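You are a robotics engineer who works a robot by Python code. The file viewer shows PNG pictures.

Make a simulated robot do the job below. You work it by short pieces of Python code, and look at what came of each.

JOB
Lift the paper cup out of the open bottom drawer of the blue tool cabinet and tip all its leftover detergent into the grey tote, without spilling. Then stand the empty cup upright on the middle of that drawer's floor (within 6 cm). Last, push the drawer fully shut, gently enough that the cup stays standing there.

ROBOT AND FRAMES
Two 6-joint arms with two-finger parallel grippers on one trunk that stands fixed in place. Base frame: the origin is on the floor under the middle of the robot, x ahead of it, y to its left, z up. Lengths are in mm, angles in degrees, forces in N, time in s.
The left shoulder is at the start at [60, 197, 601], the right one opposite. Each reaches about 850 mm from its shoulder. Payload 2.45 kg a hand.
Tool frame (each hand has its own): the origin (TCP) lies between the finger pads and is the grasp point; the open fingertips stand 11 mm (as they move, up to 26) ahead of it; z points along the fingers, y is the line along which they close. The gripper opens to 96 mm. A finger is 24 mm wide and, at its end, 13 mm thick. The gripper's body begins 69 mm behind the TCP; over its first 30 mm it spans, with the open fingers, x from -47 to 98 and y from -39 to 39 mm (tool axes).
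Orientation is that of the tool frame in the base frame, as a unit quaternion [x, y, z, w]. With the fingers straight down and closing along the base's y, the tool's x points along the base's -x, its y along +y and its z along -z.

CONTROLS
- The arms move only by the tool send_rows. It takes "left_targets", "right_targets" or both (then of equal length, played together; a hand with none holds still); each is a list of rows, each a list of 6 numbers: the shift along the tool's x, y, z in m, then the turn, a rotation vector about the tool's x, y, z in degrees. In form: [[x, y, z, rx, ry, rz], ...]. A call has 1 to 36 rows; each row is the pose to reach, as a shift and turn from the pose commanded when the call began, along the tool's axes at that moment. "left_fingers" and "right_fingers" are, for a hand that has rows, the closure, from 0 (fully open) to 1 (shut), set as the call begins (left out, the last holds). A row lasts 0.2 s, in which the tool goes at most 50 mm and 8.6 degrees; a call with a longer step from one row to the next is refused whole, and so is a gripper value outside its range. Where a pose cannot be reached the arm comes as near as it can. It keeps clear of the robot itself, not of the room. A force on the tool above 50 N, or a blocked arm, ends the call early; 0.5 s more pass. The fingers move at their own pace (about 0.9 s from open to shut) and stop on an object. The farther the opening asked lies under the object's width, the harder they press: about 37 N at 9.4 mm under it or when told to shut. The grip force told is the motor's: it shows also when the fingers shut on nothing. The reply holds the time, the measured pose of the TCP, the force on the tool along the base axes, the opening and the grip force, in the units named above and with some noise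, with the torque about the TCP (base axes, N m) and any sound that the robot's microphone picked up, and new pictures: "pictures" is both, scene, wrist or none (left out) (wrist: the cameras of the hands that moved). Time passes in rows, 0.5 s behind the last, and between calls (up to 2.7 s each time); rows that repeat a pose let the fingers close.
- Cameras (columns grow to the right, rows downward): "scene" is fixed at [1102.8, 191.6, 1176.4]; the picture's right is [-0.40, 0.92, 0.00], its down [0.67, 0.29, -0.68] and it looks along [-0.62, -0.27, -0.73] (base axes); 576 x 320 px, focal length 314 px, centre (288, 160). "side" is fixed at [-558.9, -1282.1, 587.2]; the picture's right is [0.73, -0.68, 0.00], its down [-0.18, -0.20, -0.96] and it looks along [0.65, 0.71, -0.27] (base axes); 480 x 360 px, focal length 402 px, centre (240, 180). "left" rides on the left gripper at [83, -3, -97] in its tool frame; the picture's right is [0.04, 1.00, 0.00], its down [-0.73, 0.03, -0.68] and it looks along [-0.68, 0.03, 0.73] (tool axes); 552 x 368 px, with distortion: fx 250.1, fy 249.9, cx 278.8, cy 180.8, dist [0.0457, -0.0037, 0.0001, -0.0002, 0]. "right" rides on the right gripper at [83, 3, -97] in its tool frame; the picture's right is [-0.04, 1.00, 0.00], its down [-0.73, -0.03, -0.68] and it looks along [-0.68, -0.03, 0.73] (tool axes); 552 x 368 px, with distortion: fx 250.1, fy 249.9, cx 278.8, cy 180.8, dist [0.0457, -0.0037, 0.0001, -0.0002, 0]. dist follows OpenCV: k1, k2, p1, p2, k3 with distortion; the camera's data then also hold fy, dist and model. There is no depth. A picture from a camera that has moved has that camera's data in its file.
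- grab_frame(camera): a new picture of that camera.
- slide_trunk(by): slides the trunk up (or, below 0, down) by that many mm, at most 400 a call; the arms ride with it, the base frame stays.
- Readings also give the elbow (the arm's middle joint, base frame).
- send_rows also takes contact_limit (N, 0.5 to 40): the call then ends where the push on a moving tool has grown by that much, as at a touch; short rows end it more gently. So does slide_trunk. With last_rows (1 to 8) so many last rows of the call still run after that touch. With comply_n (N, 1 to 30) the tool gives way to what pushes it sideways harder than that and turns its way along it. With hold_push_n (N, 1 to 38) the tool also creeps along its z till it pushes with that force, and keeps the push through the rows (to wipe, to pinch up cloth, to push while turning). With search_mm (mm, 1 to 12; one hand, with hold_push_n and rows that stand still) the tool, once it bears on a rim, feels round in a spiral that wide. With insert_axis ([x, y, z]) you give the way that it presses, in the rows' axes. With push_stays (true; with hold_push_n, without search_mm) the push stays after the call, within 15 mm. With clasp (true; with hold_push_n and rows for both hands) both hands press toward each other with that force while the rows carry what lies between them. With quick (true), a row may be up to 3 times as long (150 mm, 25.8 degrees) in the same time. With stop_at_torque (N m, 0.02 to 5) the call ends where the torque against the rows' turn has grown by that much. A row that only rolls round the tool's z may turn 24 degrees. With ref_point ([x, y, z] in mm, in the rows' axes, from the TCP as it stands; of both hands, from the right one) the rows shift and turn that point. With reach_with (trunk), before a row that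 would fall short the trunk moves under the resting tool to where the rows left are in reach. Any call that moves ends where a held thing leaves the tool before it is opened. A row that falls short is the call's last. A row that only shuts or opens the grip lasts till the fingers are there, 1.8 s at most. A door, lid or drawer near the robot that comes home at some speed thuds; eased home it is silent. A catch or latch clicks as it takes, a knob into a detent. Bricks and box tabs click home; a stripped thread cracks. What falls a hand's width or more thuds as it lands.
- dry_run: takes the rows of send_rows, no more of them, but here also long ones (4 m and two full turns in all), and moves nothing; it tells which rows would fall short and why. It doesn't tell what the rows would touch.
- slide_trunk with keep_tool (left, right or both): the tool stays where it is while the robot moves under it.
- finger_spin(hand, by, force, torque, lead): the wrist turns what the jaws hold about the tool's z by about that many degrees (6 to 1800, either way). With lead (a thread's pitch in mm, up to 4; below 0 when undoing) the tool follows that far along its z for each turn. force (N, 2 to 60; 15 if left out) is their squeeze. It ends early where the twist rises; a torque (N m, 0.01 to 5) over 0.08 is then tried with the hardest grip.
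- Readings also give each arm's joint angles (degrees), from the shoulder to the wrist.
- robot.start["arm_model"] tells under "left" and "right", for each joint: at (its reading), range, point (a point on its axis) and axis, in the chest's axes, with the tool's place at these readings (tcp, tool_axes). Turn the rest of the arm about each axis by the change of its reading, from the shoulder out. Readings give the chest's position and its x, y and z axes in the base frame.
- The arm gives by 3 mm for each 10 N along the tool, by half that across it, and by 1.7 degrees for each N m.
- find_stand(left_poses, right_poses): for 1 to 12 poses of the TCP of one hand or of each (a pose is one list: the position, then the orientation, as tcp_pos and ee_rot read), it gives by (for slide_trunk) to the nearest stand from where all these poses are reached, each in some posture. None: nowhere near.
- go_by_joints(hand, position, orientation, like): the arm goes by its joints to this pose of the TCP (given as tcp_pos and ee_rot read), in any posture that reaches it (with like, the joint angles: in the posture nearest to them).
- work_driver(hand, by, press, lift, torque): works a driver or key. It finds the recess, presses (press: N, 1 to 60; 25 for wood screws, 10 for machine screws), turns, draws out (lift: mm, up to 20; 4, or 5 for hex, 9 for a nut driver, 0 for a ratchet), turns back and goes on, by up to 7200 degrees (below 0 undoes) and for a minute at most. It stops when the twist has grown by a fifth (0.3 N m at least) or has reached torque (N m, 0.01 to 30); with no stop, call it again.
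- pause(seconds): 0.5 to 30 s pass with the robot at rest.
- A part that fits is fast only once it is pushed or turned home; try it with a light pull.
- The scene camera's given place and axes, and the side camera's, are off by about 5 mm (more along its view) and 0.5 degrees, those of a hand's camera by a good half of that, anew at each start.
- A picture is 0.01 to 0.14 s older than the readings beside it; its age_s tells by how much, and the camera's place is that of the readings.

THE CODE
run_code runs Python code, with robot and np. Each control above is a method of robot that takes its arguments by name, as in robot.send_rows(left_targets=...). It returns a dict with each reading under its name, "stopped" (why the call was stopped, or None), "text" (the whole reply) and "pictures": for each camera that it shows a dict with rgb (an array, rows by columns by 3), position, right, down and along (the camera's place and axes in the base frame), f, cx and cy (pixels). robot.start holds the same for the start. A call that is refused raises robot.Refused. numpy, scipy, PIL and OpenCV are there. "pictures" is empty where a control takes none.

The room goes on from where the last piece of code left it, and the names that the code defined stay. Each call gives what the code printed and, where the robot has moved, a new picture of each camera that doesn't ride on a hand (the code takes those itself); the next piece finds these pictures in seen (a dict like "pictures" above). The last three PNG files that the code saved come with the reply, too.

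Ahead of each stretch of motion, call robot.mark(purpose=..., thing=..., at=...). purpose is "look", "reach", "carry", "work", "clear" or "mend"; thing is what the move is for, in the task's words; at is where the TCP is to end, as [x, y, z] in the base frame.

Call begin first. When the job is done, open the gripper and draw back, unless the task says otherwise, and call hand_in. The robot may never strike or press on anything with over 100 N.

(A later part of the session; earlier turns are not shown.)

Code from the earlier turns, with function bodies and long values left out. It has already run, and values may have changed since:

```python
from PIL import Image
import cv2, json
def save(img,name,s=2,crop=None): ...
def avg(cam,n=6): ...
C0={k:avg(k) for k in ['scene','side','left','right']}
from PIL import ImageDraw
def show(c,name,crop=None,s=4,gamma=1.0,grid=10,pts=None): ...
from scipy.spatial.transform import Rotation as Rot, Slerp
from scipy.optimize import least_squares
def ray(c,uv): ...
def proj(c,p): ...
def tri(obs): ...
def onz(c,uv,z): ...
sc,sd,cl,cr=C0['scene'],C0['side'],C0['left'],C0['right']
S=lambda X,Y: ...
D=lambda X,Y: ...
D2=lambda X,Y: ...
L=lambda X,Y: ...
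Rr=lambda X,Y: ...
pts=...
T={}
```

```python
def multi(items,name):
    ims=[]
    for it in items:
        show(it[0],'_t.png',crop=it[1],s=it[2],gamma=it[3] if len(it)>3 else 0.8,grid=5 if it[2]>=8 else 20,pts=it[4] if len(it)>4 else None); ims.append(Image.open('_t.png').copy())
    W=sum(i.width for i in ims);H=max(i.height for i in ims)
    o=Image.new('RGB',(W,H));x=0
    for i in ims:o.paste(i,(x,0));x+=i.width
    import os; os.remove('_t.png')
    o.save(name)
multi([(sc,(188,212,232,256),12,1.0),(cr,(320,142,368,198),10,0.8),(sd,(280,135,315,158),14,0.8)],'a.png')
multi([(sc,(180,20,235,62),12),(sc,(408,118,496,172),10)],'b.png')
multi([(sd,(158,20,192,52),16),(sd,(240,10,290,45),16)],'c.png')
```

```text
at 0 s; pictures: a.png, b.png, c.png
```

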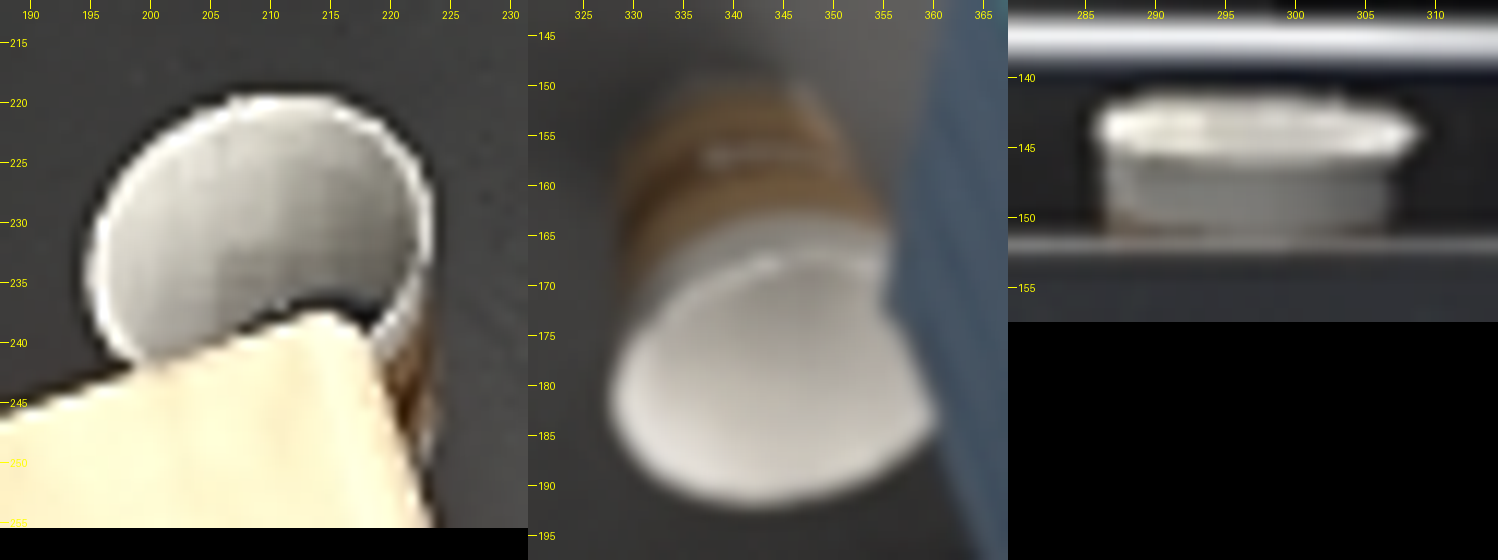

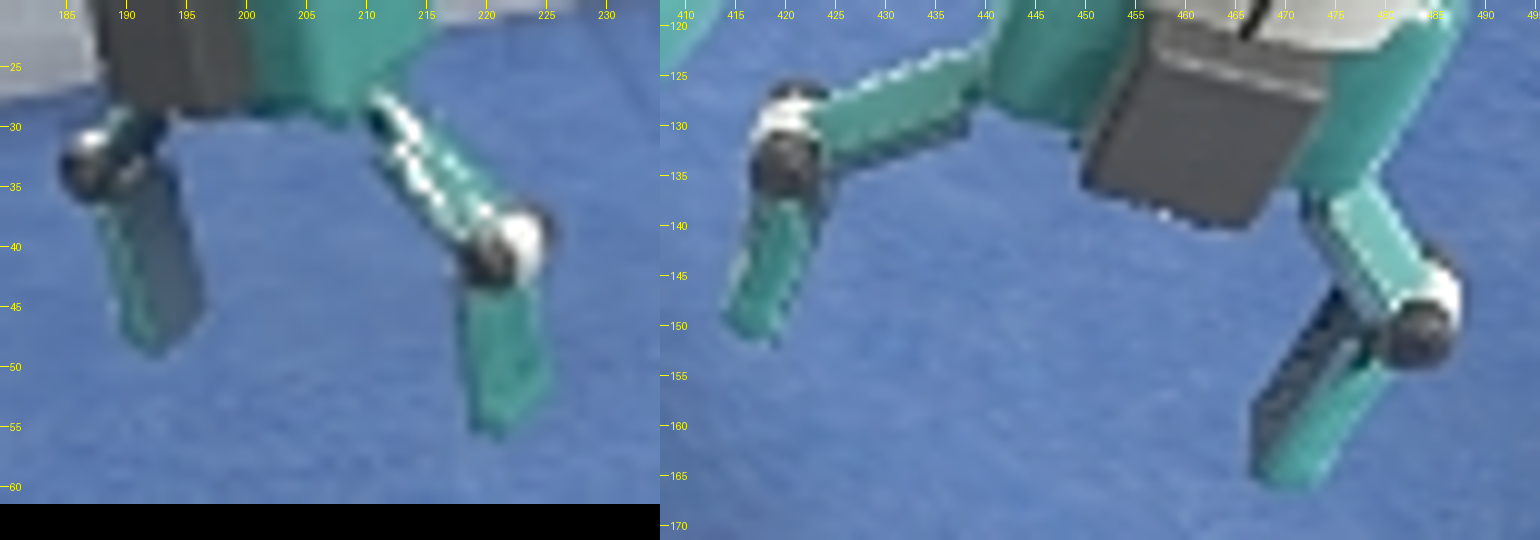

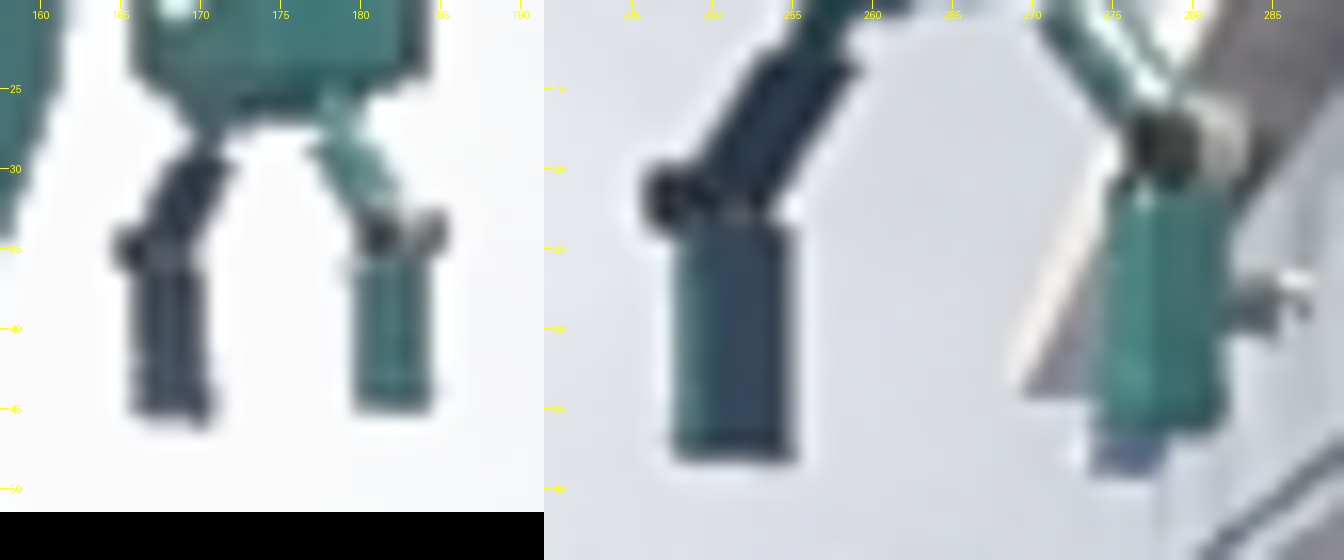

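```python
def corr(c,d):
    c=dict(c);M=np.c_[c['right'],c['down'],c['along']]
    c['position']=c['position']+M@d[:3]
    M=M@Rot.from_rotvec(np.radians(d[3:])).as_matrix()
    c['right'],c['down'],c['along']=M.T
    return c
sc['n']='scene';sd['n']='side';cl['n']='left';cr['n']='right'
m0=dict(ox=519,oy=-152,yaw=44.6,W=320,t=13,zt=425,zb=163,hw=290,hd=48,ru=300,rz=370,wu=300,wz=322,iu=297,dep=400,zf=170,zbk=377,h2v=330,h2z=553,
        cx=736,cy=-241,cz=274,cr=45,tx=-10,ty=-690,tyaw=66,ta=196,tb=143,tz=193,fz=11,fx=11,cabv=365,d2z=430)
names=list(m0)
def dp(m,u,v,z):
    a=np.radians(m['yaw']);return np.array([m['ox']+u*np.cos(a)+v*np.sin(a),m['oy']+u*np.sin(a)-v*np.cos(a),z])
def tp(m,a_,b_,z=None):
    a=np.radians(m['tyaw']);return np.array([m['tx']+a_*np.cos(a)+b_*np.sin(a),m['ty']+a_*np.sin(a)-b_*np.cos(a),m['tz'] if z is None else z])
lt=np.array(robot.start['left_tcp_pos']);rt=np.array(robot.start['right_tcp_pos'])
def obs(m):
    W,t,zt=m['W'],m['t'],m['zt']
    O=[(dp(m,W,0,zt),pts['front top far inner']),(dp(m,W,-t,zt),pts['front top far outer']),(dp(m,W,-t,m['zb']),pts['front bot far outer']),
    (dp(m,-W,-t,m['zb']),[D(194,1143)]),
    (dp(m,-W,-t,zt),pts['front top near outer']),(dp(m,-W,0,zt),pts['front top near inner']),
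    (dp(m,m['hw'],-m['hd'],zt),pts['handle far outer']),(dp(m,-m['hw'],-m['hd'],zt),pts['handle near outer']),
    (dp(m,-m['ru'],0,m['rz']),[D(236,619)]),(dp(m,m['ru'],0,m['rz']),pts['rail far front']),
    (dp(m,-m['wu'],3,m['wz']),pts['wall near front']),(dp(m,m['wu'],3,m['wz']),pts['wall far front']),
    (dp(m,m['iu'],m['dep'],m['zf']),[Rr(697,860)]),(dp(m,-m['iu'],m['dep'],m['zf']),[S(192,660)]),(dp(m,-m['iu'],6,m['zf']),[S(665,536)]),
    (dp(m,m['iu'],m['dep'],m['wz']),[Rr(728,1003),D(952,532)]),
    (dp(m,m['wu'],m['dep'],m['zbk']),pts['backwall top far']),
    (dp(m,-m['hw'],m['h2v'],m['h2z']),pts['handle2 near outer']),(dp(m,m['hw'],m['h2v'],m['h2z']),[D(845,123),L(107,1238)]),
    (dp(m,W,m['cabv'],m['d2z']),[L(336,1027),D(886,340)]),(dp(m,-W,m['cabv'],m['d2z']),[D(1165,480)]),
    (tp(m,-m['ta'],-m['tb']),pts['tote A']),(tp(m,-m['ta'],m['tb']),pts['tote B']),(tp(m,m['ta'],-m['tb']),pts['tote C']),(tp(m,m['ta'],m['tb']),[D2(712,100)]),
    (rt+[0,-54.5,-11],[(sc,(193.2,46.5)),(sd,(278.1,36.4))]),(rt+[0,54.5,-11],[(sc,(222,53.5)),(sd,(251.3,38.3))]),
    (lt+[0,-54.5,-11],[(sc,(417,149.3)),(sd,(182,45.2))]),(lt+[0,54.5,-11],[(sc,(470.5,162)),(sd,(168.1,45.7))]),
    (rt+[-m['fx'],48,-m['fz']],[Rr(812,552)]),(rt+[m['fx'],48,-m['fz']],[Rr(781,685)]),(rt+[-m['fx'],-48,-m['fz']],[Rr(78,577)]),(rt+[m['fx'],-48,-m['fz']],[Rr(130,708)]),
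    ]
    return O
rim={'scene':[(194.6,234.5),(196.8,226.5),(201.5,221.8),(210,219.2),(217,220),(221.5,223.6),(223.5,230),(222.4,235),(196.5,240.3)],
 'side':[(285.6,143.8),(308.8,143.9),(297,140.9),(297,146.4)],
 'right':[(327.6,181),(330.5,187.5),(341.5,192.2),(352,190),(359,185.3),(345,166.6),(335,170.6)],
 'left':[L(x,y)[1] for x,y in [(20,263),(100,283),(170,330),(212,385),(219,425),(195,454),(150,461),(80,443),(10,400)]]}
th=np.linspace(0,2*np.pi,720)
def circ(c,r,ax=None):
    return np.array(c)+r*np.c_[np.cos(th),np.sin(th),0*th]
def lined(c,a,b,uv):
    q=proj(c,a+np.linspace(0,1,400)[:,None]*(b-a));i=np.argmin(np.linalg.norm(q-uv,axis=1));i=min(i,398);t=q[i+1]-q[i];t/=np.linalg.norm(t);e=np.array(uv)-q[i];return t[0]*e[1]-t[1]*e[0]
def curved(q,uv):
    i=np.argmin(np.linalg.norm(q[:-1]-uv,axis=1));t=q[i+1]-q[i];t/=np.linalg.norm(t);e=np.array(uv)-q[i];return t[0]*e[1]-t[1]*e[0]
cn=['scene','side','left','right']
def res(x):
    m=dict(zip(names,x));d=x[len(names):].reshape(4,6)
    CC={n:corr(C0[n],d[i]) for i,n in enumerate(cn)}
    r=[]
    for p,os_ in obs(m):
        for c,uv in os_: r+=list((proj(CC[c['n']],p)[0]-uv)/0.7)
    for n,l in rim.items():
        q=proj(CC[n],circ([m['cx'],m['cy'],m['cz']],m['cr']))
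        r+=[curved(q,uv)/0.5 for uv in l]
    a,b=dp(m,-300,m['dep'],m['zf']),dp(m,300,m['dep'],m['zf'])
    for c,uv in [Rr(210,528),Rr(460,705),L(540,690),L(130,480)]: r.append(lined(CC[c['n']],a,b,uv)/.7)
    a,b=dp(m,-300,6,m['zf']),dp(m,300,6,m['zf'])
    for c,uv in [S(760,765),S(860,1010)]: r.append(lined(CC[c['n']],a,b,uv)/1)
    for i,n in enumerate(cn):
        k=1 if i<2 else .6
        r+=list(d[i]/(k*np.array([4,4,7,.4,.4,.4])))
    r+=[(m['fz']-11)/1,(m['fx']-11)/1]
    return np.array(r)
x0=np.r_[[m0[k] for k in names],np.zeros(24)]
s=least_squares(res,x0,loss='soft_l1',diff_step=None)
M=dict(zip(names,s.x));dcam=dict(zip(cn,s.x[len(names):].reshape(4,6)))
print({k:round(v,1) for k,v in M.items()})
for k,v in dcam.items():print(k,[round(a,2) for a in v])
print(np.sqrt(np.mean(s.fun**2)));print(s.fun)
U=dp(M,1,0,0)-dp(M,0,0,0);V=dp(M,0,1,0)-dp(M,0,0,0)
def uvz(p): 
    p=np.asarray(p,float);q=p-dp(M,0,0,0);return np.stack([q@U,q@V,p[...,2]],-1)
print(uvz([M['cx'],M['cy'],M['cz']]))
CC={n:corr(C0[n],dcam[n]) for n in cn}
```

```text
{'ox': np.float64(528.4), 'oy': np.float64(-147.1), 'yaw': np.float64(44.9), 'W': np.float64(313.4), 't': np.float64(14.1), 'zt': np.float64(420.5), 'zb': np.float64(149.7), 'hw': np.float64(291.0), 'hd': np.float64(48.3), 'ru': np.float64(298.1), 'rz': np.float64(364.6), 'wu': np.float64(300.6), 'wz': np.float64(316.0), 'iu': np.float64(293.9), 'dep': np.float64(399.3), 'zf': np.float64(165.1), 'zbk': np.float64(375.3), 'h2v': np.float64(327.4), 'h2z': np.float64(544.1), 'cx': np.float64(738.0), 'cy': np.float64(-238.8), 'cz': np.float64(270.0), 'cr': np.float64(46.9), 'tx': np.float64(2.0), 'ty': np.float64(-681.6), 'tyaw': np.float64(65.8), 'ta': np.float64(193.8), 'tb': np.float64(145.0), 'tz': np.float64(179.8), 'fz': np.float64(10.9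), 'fx': np.float64(11.5), 'cabv': np.float64(360.9), 'd2z': np.float64(424.0)}
scene [np.float64(2.52), np.float64(1.44), np.float64(4.4), np.float64(-0.57), np.float64(-0.03), np.float64(-0.24)]
side [np.float64(-2.66), np.float64(0.31), np.float64(0.16), np.float64(-0.18), np.float64(0.18), np.float64(0.28)]
left [np.float64(-0.99), np.float64(-1.22), np.float64(-2.98), np.float64(0.29), np.float64(-0.12), np.float64(0.19)]
right [np.float64(2.86), np.float64(-0.22), np.float64(-2.51), np.float64(-0.22), np.float64(0.27), np.float64(0.17)]
0.6333251779033067
[-0.4  0.5 -1.5  0.1  0.3 -0.2  0.8 -0.   1.1  0.2 -0.2  0.4 -0.7 -0.4 -0.7 -0.  -0.3 -0.8  1.   0.1  0.6  0.  -0.   0.6  0.1 -0.2 -0.8  0.7 -0.1 -0.2  0.4
 -0.6  0.2  0.2  0.1  0.7  0.2  0.3 -0.5 -0.5 -0.1 -0.1 -0.7  0.5 -0.1 -0.2 -0.3 -0.3  1.3 -0.5 -0.  -0.4 -0.1  0.4 -0.2  0.1 -0.8 -0.6 -0.  -0.4  0.   0.8
  1.8  0.6  0.3 -0.5 -0.1 -0.1 -0.1 -0.5  0.9  0.1 -0.2  2.1  0.1 -0.9 -0.2 -0.1 -0.6  0.7  0.3 -0.4 -0.5 -0.2  0.8 -0.1  0.4 -0.7  0.1 -0.3  0.1  0.4 -0.1
 -1.1 -1.1 -0.4  0.3  0.5  0.5 -0.2  0.2  0.3 -0.6  0.4  0.5  0.2 -0.  -0.3  0.7  0.2 -0.1 -0.3  0.9 -2.2  0.2 -0.1 -0.8  0.8  0.4  0.4 -0.1 -0.2  0.2  0.3
  0.5  0.1 -0.6 -0.3 -1.  -0.1  0.3 -0.3  0.1 -0.3 -0.5 -0.4 -0.7  0.3  0.7  2.1  0.4  0.8 -0.1  0.8  0.3  0.1  0.6  0.2 -2.   0.9  1.   0.1 -0.5 -0.2  0.5
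  0.4 -0.9 -0.4  1.4 -0.4  0.1 -0.4 -0.9  0.6  0.4  0.6 -1.4 -0.1 -0.6 -0.7  0.1  0.  -0.5  0.4  0.7 -0.4 -0.5 -0.7  1.2 -0.5  0.8  1.2 -0.1 -0.6 -0.9  1.1
  0.7 -0.1  0.5]
[ 83.5 213.  270. ]
at 0 s; pictures: none, as the robot has not moved
```

```python
AM=robot.start['arm_model']['right']
q0=np.array(AM['at']);PT=np.array(AM['point']);AX=np.array(AM['axis']);RG=np.array(AM['range'])
CH=np.array(robot.start['chest position'])
JI=[0,1,3,4,5,6]
def fk(q,dz=0,full=False):
    R=np.eye(3);t=np.zeros(3);P=[]
    for i in range(7):
        P.append(R@PT[i]+t)
        if i==2: continue
        Ri=Rot.from_rotvec(AX[i]/np.linalg.norm(AX[i])*np.radians(q[i]-q0[i])).as_matrix()
        t=R@(PT[i]-Ri@PT[i])+t;R=R@Ri
    off=CH+[0,0,dz]
    p=R@np.array(AM['tcp'])+t+off;Rt=R@np.array(AM['tool_axes']).T
    return (p,Rt,np.array(P)+off) if full else (p,Rt)
def ik(p,R,qs,dz=0):
    def f(x):
        q=np.zeros(7);q[JI]=x;pp,RR=fk(q,dz)
        return np.r_[pp-p,200*Rot.from_matrix(RR@R.T).as_rotvec()]
    s=least_squares(f,np.clip(np.array(qs)[JI],RG[JI,0]+.1,RG[JI,1]-.1),bounds=(RG[JI,0],RG[JI,1]))
    q=np.zeros(7);q[JI]=s.x;return q,np.linalg.norm(s.fun)
def ori(az,pitch,roll=0):
    a,g=np.radians([az,pitch]);z=np.array([np.cos(a)*np.cos(g),np.sin(a)*np.cos(g),-np.sin(g)]);y=np.array([-np.sin(a),np.cos(a),0]);x=np.cross(y,z)
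    return np.c_[x,y,z]@Rot.from_euler('z',roll,degrees=True).as_matrix()
cup=np.array([M['cx'],M['cy'],228.]);mid=dp(M,0,202,228)
print(mid)
for g in [35,45]:
  for az in [-5,10,20,30,45]:
    for dz in [0,-70]:
      for nm,p in [('cup',cup),('mid',mid)]:
        q,e=ik(p,ori(az,g),q0,dz);P=fk(q,dz,True)[2]
        # forearm clearance to the drawer front's top edge
        seg=P[3]+np.linspace(0,1,30)[:,None]*(P[5]-P[3]);w=uvz(seg)
        cl_=np.min(np.hypot(np.hypot(w[:,1]-np.clip(w[:,1],-48,0),np.maximum(w[:,2]-421,0)),np.maximum(abs(w[:,0])-313,0)))
        print(g,az,dz,nm,q[JI],round(e,1),'elbow',uvz(P[3]),'wrist',uvz(P[5]),round(cl_))
```

```text
[ 671.1 -290.1  228. ]
35 -5 0 cup [ 12.4  82.7  67.4   9.7 -29.4 -29.1] 0.0 elbow [-183.9  -14.2  583.4] wrist [-33.4  74.  355.1] 45
35 -5 0 mid [ 20.1  74.8  86.3  -2.9 -40.1 -22.4] 0.0 elbow [-234.6   13.2  612.4] wrist [-116.9   63.1  355.1] 50
35 -5 -70 cup [  9.7  71.8  77.6  14.6 -29.  -32.1] 0.0 elbow [-191.4  -12.9  578.8] wrist [-33.4  74.  355.1] 45
35 -5 -70 mid [ 17.2  64.   95.2   1.  -38.2 -23.9] 0.0 elbow [-243.     7.4  607.2] wrist [-116.9   63.1  355.1] 47
35 10 0 cup [ 17.1  81.8  64.9 -27.7 -22.4  -6.3] 0.0 elbow [-208.1   -0.1  579.3] wrist [-65.4 109.  355. ] 69
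35 10 0 mid [ 25.   73.9  82.7 -31.6 -32.8  -9.7] 0.0 elbow [-261.6   23.5  608.7] wrist [-148.9   98.1  355. ] 75
35 10 -70 cup [ 14.6  70.8  75.4 -23.  -21.3  -9.1] 0.0 elbow [-215.7    1.3  575.1] wrist [-65.4 109.  355. ] 69
35 10 -70 mid [ 22.3  63.   91.8 -29.  -30.7  -9.9] 0.0 elbow [-269.6   17.9  603.2] wrist [-148.9   98.1  355. ] 73
35 20 0 cup [ 19.8  82.6  59.5 -63.  -21.2  20.4] 0.0 elbow [-220.2    5.2  569.6] wrist [-81.2 136.5 355.1] 82
35 20 0 mid [ 27.6  74.2  77.7 -56.5 -29.9   5.9] 0.0 elbow [-274.6   27.6  601.9] wrist [-164.7  125.5  355. ] 92
35 20 -70 cup [ 17.3  71.4  70.7 -59.4 -19.9  18.6] 0.0 elbow [-227.7    8.3  566.5] wrist [-81.2 136.5 355.1] 83
35 20 -70 mid [ 25.1  63.4  87.  -55.3 -28.1   7.1] 0.0 elbow [-282.3   23.1  596.4] wrist [-164.7  125.5  355. ] 90
35 30 0 cup [ 21.9  85.2  50.4 -97.3 -26.3  47.4] 0.0 elbow [-227.5    6.2  551.5] wrist [-91.9 166.3 355.1] 87
35 30 0 mid [ 29.6  75.7  70.3 -84.  -31.1  25.5] 0.0 elbow [-282.6   29.6  590.3] wrist [-175.4  155.3  355.1] 106
35 30 -70 cup [ 19.6  73.3  63.1 -94.2 -24.6  45.7] 0.0 elbow [-235.    12.9  551.5] wrist [-91.9 166.3 355.1] 90
35 30 -70 mid [ 27.2  64.8  80.2 -83.6 -29.6  27.2] 0.0 elbow [-290.1   27.1  585.3] wrist [-175.4  155.3  355.1] 104
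35 45 0 cup [  23.9  100.    13.2 -133.5  -49.3   78.3] 1.8 elbow [-222.2  -22.6  468.7] wrist [-98.5 210.9 355.7] 33
35 45 0 mid [  31.2   80.8   53.5 -117.3  -42.2   49.4] 0.0 elbow [-283.6   27.3  558.9] wrist [-181.5  202.3  355.1] 111
35 45 -70 cup [  21.9   80.2   43.5 -125.7  -41.5   68.6] 0.0 elbow [-234.6   12.6  508.9] wrist [-98.  213.3 355.1] 77
35 45 -70 mid [  29.1   69.1   65.6   63.9   40.6 -130.2] 0.0 elbow [-291.5   30.8  557.9] wrist [-181.5  202.2  355.1] 112
45 -5 0 cup [ 11.   81.1  63.1  35.  -16.3 -52.5] 0.0 elbow [-179.7  -16.4  595. ] wrist [-17.4  93.  384.7] 66
45 -5 0 mid [ 18.1  72.1  83.6   8.8 -25.8 -31.2] 0.0 elbow [-230.2   10.   631. ] wrist [-100.9   82.1  384.7] 69
45 -5 -70 cup [  8.4  70.6  72.3  43.9 -16.3 -59.7] 0.0 elbow [-188.3  -16.6  588.1] wrist [-17.4  93.  384.7] 65
45 -5 -70 mid [ 15.4  61.7  91.4  15.  -23.5 -35.3] 0.0 elbow [-240.1    1.9  622.9] wrist [-100.9   82.1  384.7] 66
45 10 0 cup [ 14.9  80.5  60.8 -27.6  -7.   -4.3] 0.0 elbow [-199.4   -4.3  590.7] wrist [-45.  123.2 384.6] 86
45 10 0 mid [ 22.3  71.5  80.5 -27.8 -18.3 -10.5] 0.0 elbow [-252.2   19.3  626.8] wrist [-128.5  112.3  384.6] 92
45 10 -70 cup [ 12.4  69.9  70.3 -16.   -5.3 -14. ] 0.0 elbow [-207.8   -4.3  584.2] wrist [-45.  123.2 384.6] 84
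45 10 -70 mid [ 19.7  61.   88.4 -25.4 -15.5 -10.6] 0.0 elbow [-261.5   11.3  618.6] wrist [-128.5  112.3  384.6] 89
45 20 0 cup [  17.2   81.5   55.8 -101.9  -10.7   61.1] 0.0 elbow [-209.1    0.5  580.9] wrist [-58.6 147.  384.7] 96
45 20 0 mid [ 24.6  72.   76.  -65.2 -16.8  17.4] 0.0 elbow [-262.9   23.5  619.9] wrist [-142.2  136.   384.6] 107
45 20 -70 cup [  14.8   70.6   66.  -106.2   -9.3   67.2] 0.0 elbow [-217.2    2.1  575.6] wrist [-58.6 147.  384.7] 95
45 20 -70 mid [ 22.1  61.5  84.2 -68.5 -14.7  23. ] 0.0 elbow [-271.7   16.5  611.7] wrist [-142.2  136.   384.7] 103
45 30 0 cup [  19.1   84.    47.3 -128.6  -21.4   79.8] 0.0 elbow [-214.7    1.6  563. ] wrist [-67.9 172.7 384.7] 100
45 30 0 mid [  26.4   73.4   69.6 -100.8  -21.    44.3] 0.0 elbow [-269.5   26.   608.8] wrist [-151.5  161.7  384.7] 120
45 30 -70 cup [  16.8   72.6   59.  -129.4  -19.9   82.3] 0.0 elbow [-222.6    6.5  560.9] wrist [-67.9 172.7 384.7] 101
45 30 -70 mid [  24.    62.9   78.2 -104.6  -20.    50.4] 0.0 elbow [-277.9   20.9  601. ] wrist [-151.5  161.7  384.7] 116
45 45 0 cup [  21.    98.    13.1 -148.6  -48.3   91.5] 1.9 elbow [-208.9  -22.7  484.6] wrist [-74.  210.7 385.1] 50
45 45 0 mid [  28.    77.9   55.3 -131.2  -35.3   63.5] 0.0 elbow [-270.7   25.8  580.8] wrist [-156.7  202.3  384.7] 126
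45 45 -70 cup [ 18.9  79.3  40.9  35.8  40.  -93.3] 0.0 elbow [-220.9    6.9  519.8] wrist [-73.2 213.1 384.7] 86
45 45 -70 mid [  25.8   66.9   65.5   48.    34.6 -113.8] 0.0 elbow [-278.7   25.6  575.8] wrist [-156.7  202.2  384.7] 124
at 0 s; pictures: none, as the robot has not moved
```

```python
BOX={'front':([-314,-14,150],[314,6,421]),'handle':([-291,-49,400],[291,-14,421]),
 'nearwall':([-304,0,150],[-293,400,370]),'farwall':([293,0,150],[304,400,370]),'back':([-300,399,150],[300,405,376]),
 'floor':([-300,0,150],[300,400,165]),'cab':([-345,361,424],[345,850,1050]),'cabL':([-345,372,100],[-314,850,430]),
 'handles':([-291,327,522],[291,361,1050]),'bench':([380,250,780],[1800,900,900])}
def boxd(w,b):
    lo,hi=map(np.array,b);return np.linalg.norm(np.maximum(np.maximum(lo-w,w-hi),0),axis=-1)
def handpts(wd=96):
    P=[]
    for sy in(-1,1):
        for x in(-12,12):
            P+=[(x,sy*(wd/2+13),11+15*(1-wd/96)),(x*1.7,sy*(wd/2+22),-40)]
        for x in(-47,0,50,98):
            for z in(-69,-99,-130): P.append((x,sy*45,z))
    return np.array(P,float)
def clear(q,dz=0,wd=96,BOX=BOX):
    p,R,P=fk(q,dz,True)
    S_=[('hand',p+handpts(wd)@R.T,0)]
    l=np.linspace(0,1,12)[:,None]
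    S_+=[('wrist',P[5]+l*(p-R[:,2]*120-P[5]),50),('fore',P[4]+l*(P[5]-P[4]),45),('elbow',P[3]+l*(P[4]-P[3]),58),('upper',P[1]+l*(P[3]-P[1]),58)]
    out=[]
    for n,X,r in S_:
        w=uvz(X);d=[(boxd(w,b).min()-r,k) for k,b in BOX.items()];d.sort();out.append((int(d[0][0]),n,d[0][1]))
    return sorted(out)[:2]
G=30;AZ=30
for G_,AZ_ in [(30,25),(30,30),(30,35),(33,30),(35,30)]:
    Rg=ori(AZ_,G_,180);pg=np.array([M['cx'],M['cy'],217.])-5*Rg[:,2]
    qg,e=ik(pg,Rg,[20,80,0,55,90,30,40]);print(G_,AZ_,qg,e.round(2),clear(qg))
    ppre=pg-90*Rg[:,2]+[0,0,10];qp,e=ik(ppre,Rg,qg);print('  pre',qp,e.round(2),clear(qp))
    qm,e=ik(dp(M,0,202,217)-5*Rg[:,2],Rg,qg);print('  mid',qm,e.round(2),clear(qm))
Rg=ori(30,32,180);pg=np.array([M['cx'],M['cy'],217.])-5*Rg[:,2];ppre=pg-90*Rg[:,2]+[0,0,10];qp,e=ik(ppre,Rg,qg)
for s_ in np.linspace(0,1,11):
    q=q0+(qp-q0)*s_;p,R=fk(q);print(round(s_,1),uvz(p),R[:,2].round(2).tolist(),clear(q))
```

```text
30 25 [ 22.8  86.    0.   55.2 106.6  28.9  25.7] 0.0 [(36, 'elbow', 'front'), (38, 'hand', 'floor')]
  pre [ 27.4  68.4   0.   84.9 119.   36.    6.5] 0.0 [(58, 'fore', 'front'), (63, 'wrist', 'front')]
  mid [ 30.8  77.6   0.   73.2 111.8  36.3  11.6] 0.0 [(38, 'hand', 'floor'), (42, 'fore', 'nearwall')]
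30 30 [23.8 87.6  0.  49.6 91.4 31.2 37.6] 0.0 [(33, 'elbow', 'front'), (38, 'hand', 'floor')]
  pre [ 28.8  69.4   0.   79.6 104.6  35.9  17.2] 0.0 [(62, 'wrist', 'nearwall'), (64, 'fore', 'nearwall')]
  mid [31.7 78.5  0.  68.8 99.4 37.  20.5] 0.0 [(37, 'fore', 'nearwall'), (38, 'hand', 'floor')]
30 35 [24.7 90.1  0.  42.1 77.6 35.3 48.9] 0.0 [(24, 'elbow', 'front'), (38, 'hand', 'floor')]
  pre [29.9 70.9  0.  73.3 90.4 37.6 28.2] 0.0 [(57, 'wrist', 'nearwall'), (59, 'fore', 'nearwall')]
  mid [32.4 79.8  0.  63.7 87.5 39.  29.3] 0.0 [(33, 'fore', 'nearwall'), (38, 'hand', 'floor')]
33 30 [23.  86.6  0.  50.  87.  28.4 42.3] 0.0 [(38, 'hand', 'floor'), (39, 'elbow', 'front')]
  pre [ 27.5  68.    0.   79.9 102.5  32.1  20.4] 0.0 [(73, 'wrist', 'nearwall'), (76, 'fore', 'nearwall')]
  mid [30.8 77.4  0.  69.5 97.7 33.7 22.8] 0.0 [(38, 'hand', 'floor'), (45, 'fore', 'nearwall')]
35 30 [22.5 86.   0.  50.  83.3 26.6 46.3] 0.0 [(38, 'hand', 'floor'), (43, 'elbow', 'front')]
  pre [ 26.6  67.1   0.   79.8 100.5  29.6  23.2] 0.0 [(81, 'wrist', 'nearwall'), (83, 'fore', 'front')]
  mid [30.2 76.7  0.  69.7 96.1 31.5 24.8] 0.0 [(38, 'hand', 'floor'), (51, 'fore', 'nearwall')]
0.0 [-315.2   60.7  677.6] [0.0, 0.0, -1.0] [(202, 'hand', 'handles'), (217, 'wrist', 'handles')]
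0.1 [-253.1   68.   645.8] [0.05, 0.2, -0.98] [(180, 'hand', 'handles'), (185, 'wrist', 'handles')]
0.2 [-194.4   75.5  618.2] [0.11, 0.39, -0.91] [(157, 'wrist', 'handles'), (162, 'fore', 'handles')]
0.3 [-140.6   85.8  593. ] [0.18, 0.54, -0.82] [(134, 'wrist', 'handles'), (139, 'fore', 'handles')]
0.4 [-93.2 100.2 567.5] [0.27, 0.65, -0.72] [(116, 'wrist', 'handles'), (121, 'fore', 'handles')]
0.5 [-53.5 118.9 538.6] [0.36, 0.7, -0.61] [(104, 'wrist', 'handles'), (109, 'fore', 'handles')]
0.6 [-22.6 140.5 503.6] [0.47, 0.71, -0.52] [(97, 'wrist', 'handles'), (101, 'hand', 'front')]
0.7 [ -1.  162.3 460.3] [0.57, 0.68, -0.46] [(89, 'hand', 'handles'), (97, 'wrist', 'handles')]
0.8 [ 10.6 180.8 407.7] [0.65, 0.61, -0.45] [(102, 'hand', 'front'), (103, 'wrist', 'handles')]
0.9 [ 12.6 192.  346.1] [0.71, 0.52, -0.47] [(88, 'wrist', 'nearwall'), (93, 'fore', 'nearwall')]
1.0 [  5.7 192.2 277.3] [0.73, 0.42, -0.53] [(69, 'wrist', 'nearwall'), (72, 'fore', 'nearwall')]
at 0 s; pictures: none, as the robot has not moved
```

```python
cmd={'p':np.array(robot.start['right_tcp_pos'],float),'R':Rot.from_quat(robot.start['right_ee_rot']).as_matrix()}
def sample(poses,vmax=40,wmax=7.5,ramp=3,n=None):
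    """poses: dense list of (p,R) starting at the present pose; returns eased rows"""
    P=np.array([p for p,R in poses]);Rs=Rot.from_matrix(np.array([R for p,R in poses]))
    dl=np.linalg.norm(np.diff(P,axis=0),axis=1)/vmax;da=np.degrees((Rs[1:]*Rs[:-1].inv()).magnitude())/wmax
    c=np.r_[0,np.cumsum(np.maximum((dl**4+da**4)**.25,1e-9))]
    if n is None: n=int(np.ceil(c[-1]+ramp))
    k=np.arange(n)+.5;ramp=min(ramp,n/2);w=np.minimum(1,np.minimum(k,n-k)/ramp);w=np.sin(w*np.pi/2)**1.5
    s=np.clip(np.cumsum(w)/w.sum()*c[-1],0,c[-1]);sl=Slerp(c,Rs)
    return [(np.array([np.interp(a,c,P[:,i]) for i in range(3)]),sl(a).as_matrix()) for a in s]
def line(p1,R1=None,p0=None,R0=None,n=30):
    p0=cmd['p'] if p0 is None else p0;R0=cmd['R'] if R0 is None else R0;R1=R0 if R1 is None else R1
    sl=Slerp([0,1],Rot.from_matrix([R0,R1]));return [(p0+(p1-p0)*a,sl(a).as_matrix()) for a in np.linspace(0,1,n)]
def torows(L_):
    return [list(map(float,np.r_[cmd['R'].T@(p-cmd['p'])/1000,Rot.from_matrix(cmd['R'].T@R).as_rotvec(degrees=True)])) for p,R in L_]
last=robot.start
def go(L_,**kw):
    global last
    r=robot.send_rows(right_targets=torows(L_),**kw);last=r
    pm=np.array(r['right_tcp_pos']);Rm=Rot.from_quat(r['right_ee_rot']).as_matrix()
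    if r['stopped'] is None: cmd['p'],cmd['R']=L_[-1][0].copy(),L_[-1][1].copy()
    else: cmd['p'],cmd['R']=pm,Rm
    print('\n'.join(l for l in r['text'].split('\n') if not l.startswith('left') and not l.startswith('chest axes')))
    print('stopped',r['stopped'],'err',pm-cmd['p'],Rot.from_matrix(Rm@cmd['R'].T).as_rotvec(degrees=True))
    return r
def check(L_,q=None,dz=0,wd=96,every=1,BOX=BOX):
    q=np.array(last['right_joint angles']) if q is None else q
    for i,(p,R) in enumerate(L_):
        q,e=ik(p,R,q,dz)
        if i%every==0 or i==len(L_)-1: print(i,uvz(p),q[JI],round(e,1),clear(q,dz,wd,BOX))
    return q
G=33;AZ=28
Rg=ori(AZ,G,180);pg=np.array([M['cx'],M['cy'],217.])-5*Rg[:,2];ppre=pg-85*Rg[:,2]+[0,0,15];qp,e=ik(ppre,Rg,qg)
p00,R00=fk(q0);dense=[]
for a in np.linspace(0,1,100):
    p,R=fk(q0+(qp-q0)*a);dense.append((p+(1-a)*(cmd['p']-p00),R))
app=sample(dense,vmax=42,wmax=8,ramp=3);print(len(app))
print(robot.dry_run(right_targets=torows(app))['text'])
qq=check(app,every=3)
print('lift/carry/pour')
tote=np.array([M['tx'],M['ty'],0])
W_=[(pg,Rg),(pg+[-10,0,130],ori(28,G,180)),(dp(M,-30,170,460),ori(20,G,180)),(dp(M,-300,130,490),ori(0,G,180)),(dp(M,-550,80,460),ori(-25,G,180)),(tote+[0,0,330],ori(-45,G,180)),(tote+[0,0,290],ori(-45,G,130)),(tote+[0,0,290],ori(-45,25,70)),(tote+[0,0,300],ori(-45,10,20))]
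check(W_,qq)
```

```text
25
every row is in reach
0 [-310.2   62.3  674.2] [ 19.3  -2.1  96.2 -18.4  79.7 -16.7] 0.0 [(199, 'hand', 'handles'), (214, 'wrist', 'handles')]
3 [-231.9   69.4  637.2] [ 20.2   6.5  94.3  -2.8  73.8 -12.7] 0.0 [(175, 'hand', 'handles'), (176, 'wrist', 'handles')]
6 [-147.3   80.9  601.8] [21.2 16.6 92.1 15.7 66.8 -7.9] 0.0 [(142, 'wrist', 'handles'), (147, 'fore', 'handles')]
9 [-77.3 101.2 568.3] [22.3 26.7 90.  33.9 59.8 -3.1] 0.0 [(117, 'wrist', 'handles'), (122, 'fore', 'handles')]
12 [-25.9 129.7 527.8] [23.3 36.3 87.9 51.5 53.1  1.6] 0.0 [(104, 'wrist', 'handles'), (106, 'hand', 'front')]
15 [  5.9 160.  474.3] [24.2 45.6 86.  68.4 46.7  6. ] 0.0 [(93, 'hand', 'handles'), (102, 'wrist', 'handles')]
18 [ 19.6 183.7 406.6] [25.2 54.5 84.2 84.5 40.5 10.3] 0.0 [(102, 'hand', 'front'), (111, 'wrist', 'handles')]
21 [ 17.8 193.5 327.8] [ 26.   62.9  82.4 100.   34.6  14.3] 0.0 [(90, 'wrist', 'nearwall'), (94, 'fore', 'front')]
24 [ 11.3 191.  281. ] [ 26.5  67.5  81.5 108.4  31.4  16.5] 0.0 [(74, 'fore', 'front'), (80, 'wrist', 'nearwall')]
lift/carry/pour
0 [ 79.5 211.7 219.7] [22.6 85.9 52.3 93.2 27.  37.5] 0.0 [(38, 'hand', 'floor'), (41, 'elbow', 'front')]
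1 [ 72.4 204.7 349.7] [18.6 63.8 75.7 99.6 24.5 33.7] 0.0 [(95, 'hand', 'handles'), (102, 'wrist', 'front')]
2 [-30. 170. 460.] [ 21.3  36.8 108.1 121.8  25.3  14.1] 0.0 [(92, 'hand', 'front'), (110, 'wrist', 'front')]
3 [-300.  130.  490.] [ 55.4  12.2 135.9 114.4  39.9  10.5] 0.0 [(76, 'hand', 'front'), (105, 'wrist', 'front')]
4 [-550.   80.  460.] [ 96.1  15.8 132.2 101.4  55.8  14.6] 0.0 [(187, 'hand', 'front'), (239, 'wrist', 'front')]
5 [-750.2    6.5  330. ] [116.2  44.6 106.9 103.6  62.3  14.4] 0.0 [(257, 'upper', 'handle'), (366, 'hand', 'front')]
6 [-750.2    6.5  290. ] [115.4  51.  102.9 105.6  62.6 -38.3] 0.0 [(257, 'upper', 'handle'), (332, 'hand', 'front')]
7 [-750.2    6.5  290. ] [ 116.7   55.6  100.5  106.8   71.6 -101.1] 0.0 [(257, 'upper', 'handle'), (331, 'hand', 'front')]
8 [-750.2    6.5  300. ] [ 117.9   63.3   95.   108.2   87.6 -153.5] 0.0 [(257, 'upper', 'handle'), (363, 'hand', 'front')]
at 0 s; pictures: scene, side
```

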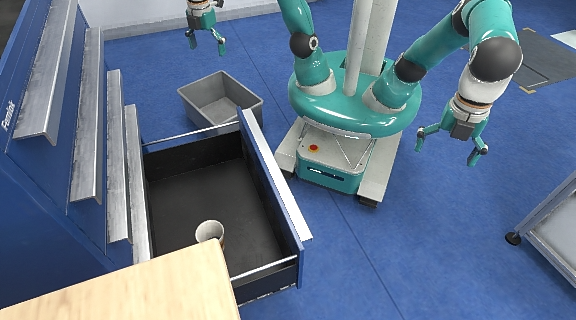

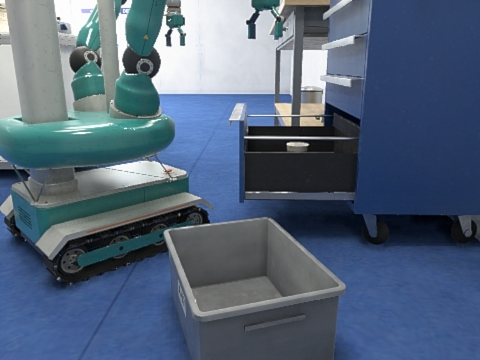

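```python
robot.mark(purpose="reach",thing="paper cup",at=[float(a) for a in pg])
r=go(app)
C1={k:avg(k,4) for k in ['scene','side','left','right']}
show(C1['right'],'a.png',s=3,grid=20,gamma=0.8)
multi([(C1['side'],(130,30,400,220),4,0.7),(C1['scene'],(110,40,330,280),3,0.7)],'b.png')
```

```text
time_s: 6.0
right_tcp_pos: [670.5, -275.0, 281.8]
right_ee_rot: [0.852, 0.212, 0.464, -0.116]
right_wrist_force: [-0.7, -0.2, 0.0]
right_torque: [-0.02, 0.0, -0.01]
right_width: 96.1
right_gripper_force: 0.1
right_joint angles: [26.6, 67.0, 0.0, 82.2, 108.7, 31.8, 16.0]
right_elbow: [348.8, -364.8, 645.3]
right joints allow a turn about the tool's z of: [150.0, -190.0]
trunk travel left (down, up): [-76.0, 514.0]
chest position: [-0.1, 0.5, 599.6]
stopped None err [-0.8 -0.7  0.8] [ 0.1 -0.1 -0. ]
at 6 s; pictures: scene, side, a.png, b.png
```

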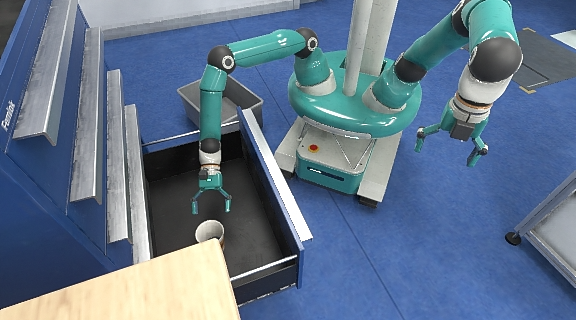

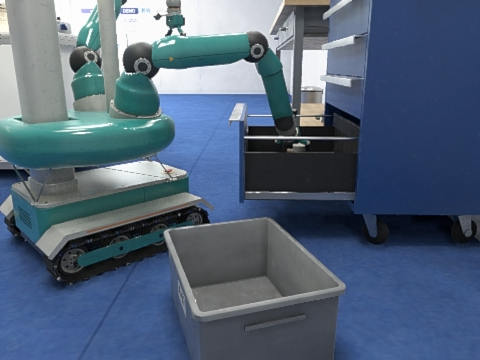

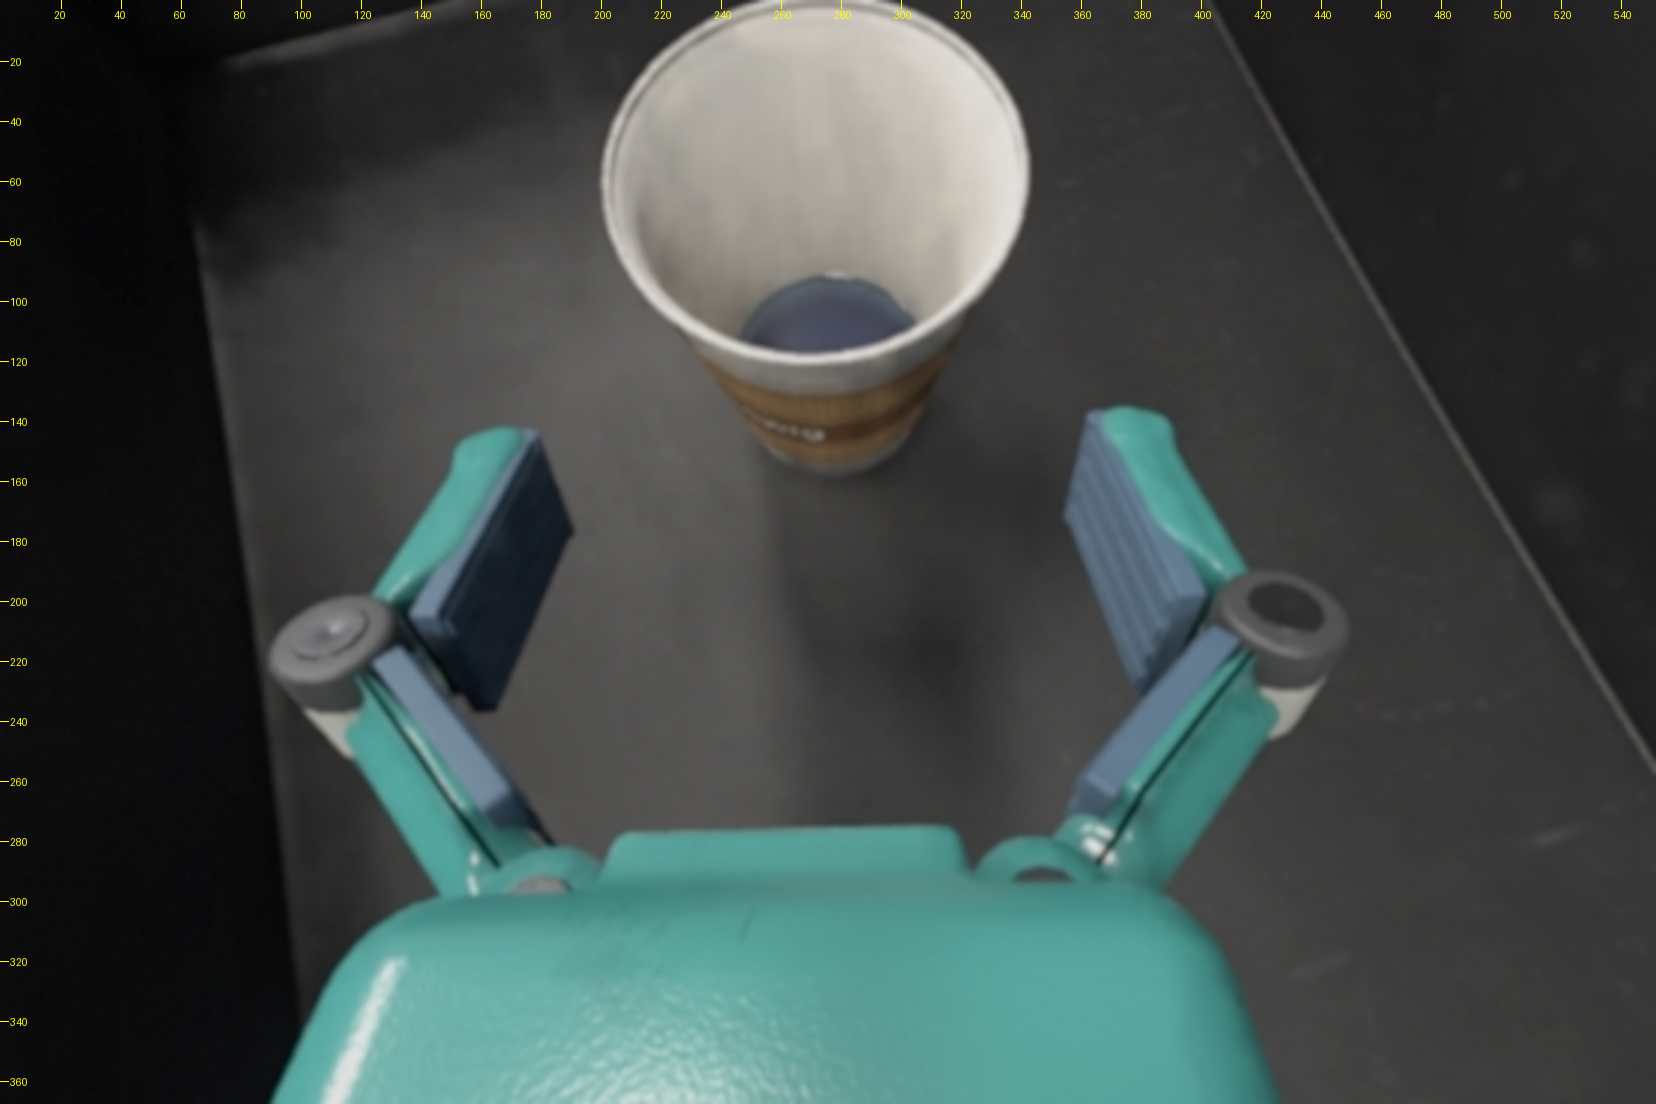

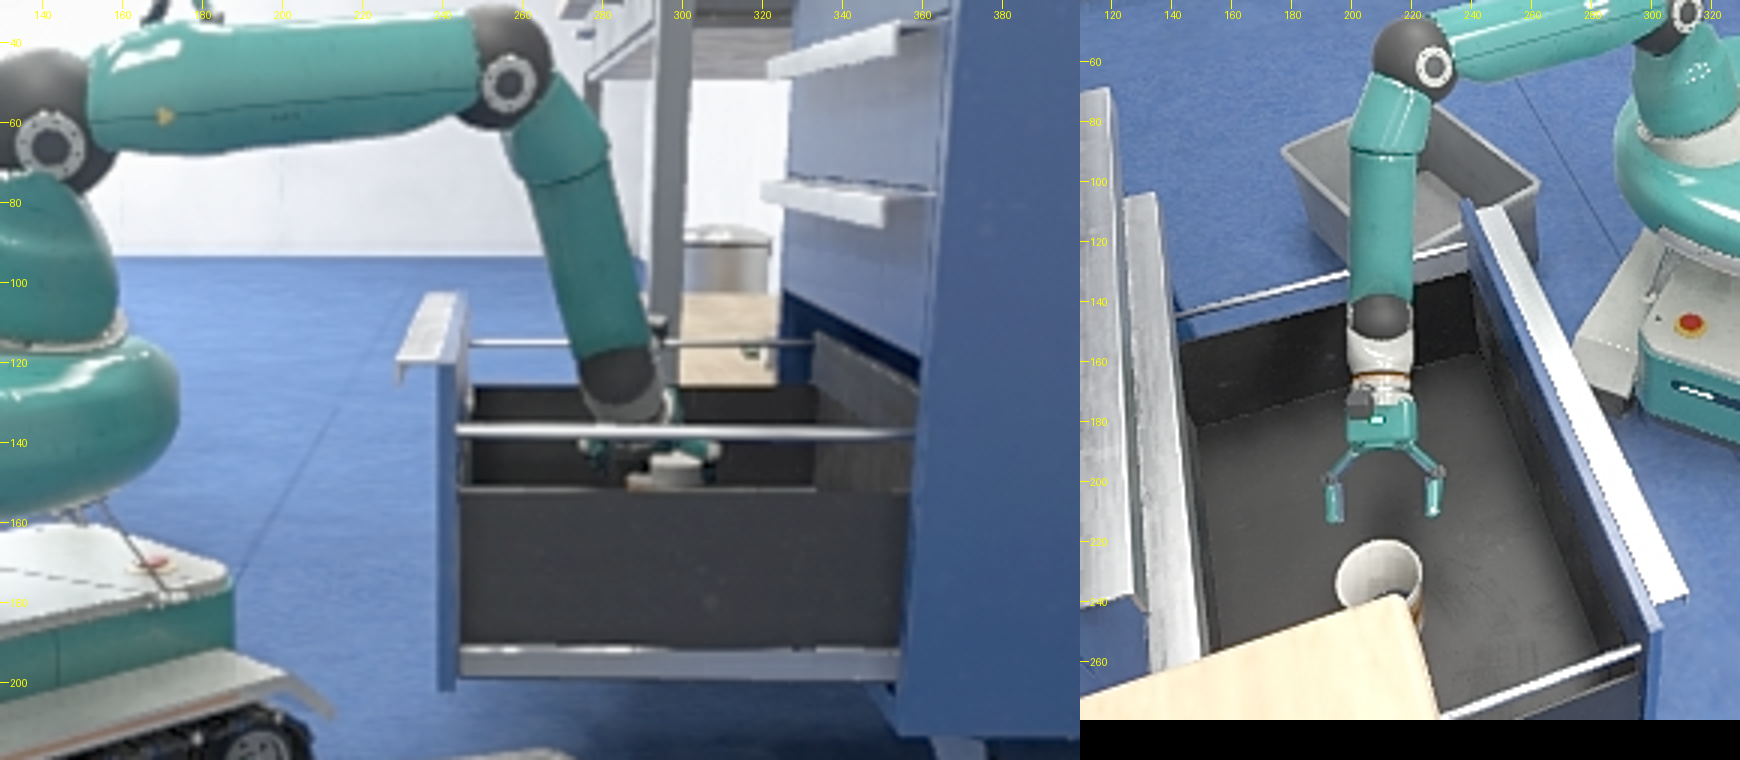

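```python
c1=corr(C1['right'],dcam['right'])
f3=lambda l:[(x/3-.5,y/3-.5) for x,y in l]
rim1=f3([(601,185),(620,100),(680,30),(735,0),(900,0),(980,58),(1030,165),(1010,255),(950,320),(880,353),(810,364),(740,353),(680,322),(625,262)])
base1=f3([(835,474),(800,467),(870,467),(770,447),(897,447)])
sil=f3([(698,345),(745,415),(952,345),(915,418)])
liq=f3([(830,275),(775,292),(745,328),(885,290),(915,320)])
def f(x):
    cx,cy,cz,r,zb,rb,zl=x
    o=[curved(proj(c1,circ([cx,cy,cz],r)),uv) for uv in rim1]+[curved(proj(c1,circ([cx,cy,zb],rb)),uv) for uv in base1]
    o+=[curved(proj(c1,circ([cx,cy,zl],rb-1+(r-2.5-rb)*(zl-zb)/(cz-zb))),uv) for uv in liq]
    for n,l in rim.items():
        q=proj(CC[n],circ([cx,cy,cz],r+1));o+=[curved(q,uv)*.7 for uv in l]
    return o
s=least_squares(f,[738,-239,270,46,163,30,185]);print(s.x,np.array(s.fun))
print('in tool frame at planned grasp',Rg.T@(np.array([s.x[0],s.x[1],217])-pg))
for uv in f3([(1212,0),(1655,765)]): print(uvz(onz(c1,uv,165)))
for uv in f3([(200,250),(300,1000)]): print(uvz(onz(c1,uv,165)))
for uv in f3([(230,65),(460,3)]): print(uvz(onz(c1,uv,165)))
```

```text
[ 740.3 -237.7  271.7   45.5  159.1   29.1  185.6] [-0.5  0.2  1.   1.4  0.5 -1.8 -0.4  0.6  0.4  0.2  0.4  0.1 -0.7 -1.1 -0.1 -0.4  0.3 -0.   0.4  0.3  0.2 -0.6  0.1 -0.1 -0.4  0.1  0.3  0.2  0.4  0.3  0.
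 -0.1 -0.5  0.4  0.1  0.4  0.5  0.8 -0.2 -0.3 -0.5 -0.6  1.1  0.9  0.3  1.1  0.9  0.2 -0.6 -1.  -0.6 -0.4 -0.7]
in tool frame at planned grasp [1.4 0.  7.1]
[191.9 403.3 165. ]
[-106.   400.7  165. ]
[213.3  11.6 165. ]
[-45.7  10.2 165. ]
[291.9  34.1 165. ]
[293.3 125.1 165. ]
at 6 s; pictures: none, as the robot has not moved
```

```python
cupc=s.x[:2].copy()
pg=np.array([cupc[0],cupc[1],217.5])-4*Rg[:,2]
robot.mark(purpose="reach",thing="paper cup",at=[float(a) for a in pg])
def bez(P,n=60):
    P=np.array(P,float);t=np.linspace(0,1,n)[:,None,None];Q=np.repeat(P[None],n,0)
    while Q.shape[1]>1: Q=Q[:,:-1]*(1-t)+Q[:,1:]*t
    return Q[:,0]
path=[(p,Rg) for p in bez([cmd['p'],pg-50*Rg[:,2],pg])]
r=go(sample(path,vmax=20,ramp=3))
C2={k:avg(k,3) for k in ['side','right']}
show(C2['right'],'a.png',s=3,grid=20,gamma=0.8)
```

```text
time_s: 8.0
right_tcp_pos: [736.0, -239.5, 220.1]
right_ee_rot: [0.852, 0.213, 0.464, -0.116]
right_wrist_force: [-0.3, 0.0, 0.3]
right_torque: [-0.01, -0.01, 0.0]
right_width: 96.1
right_gripper_force: 0.1
right_joint angles: [22.4, 85.7, 0.0, 52.3, 93.1, 27.1, 37.7]
right_elbow: [371.9, -311.3, 545.8]
right joints allow a turn about the tool's z of: [130.0, -210.0]
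trunk travel left (down, up): [-76.0, 514.0]
chest position: [0.0, 0.5, 599.6]
stopped None err [-1.3 -0.2  0.4] [ 0.1 -0.1  0.1]
at 8 s; pictures: scene, side, a.png
```

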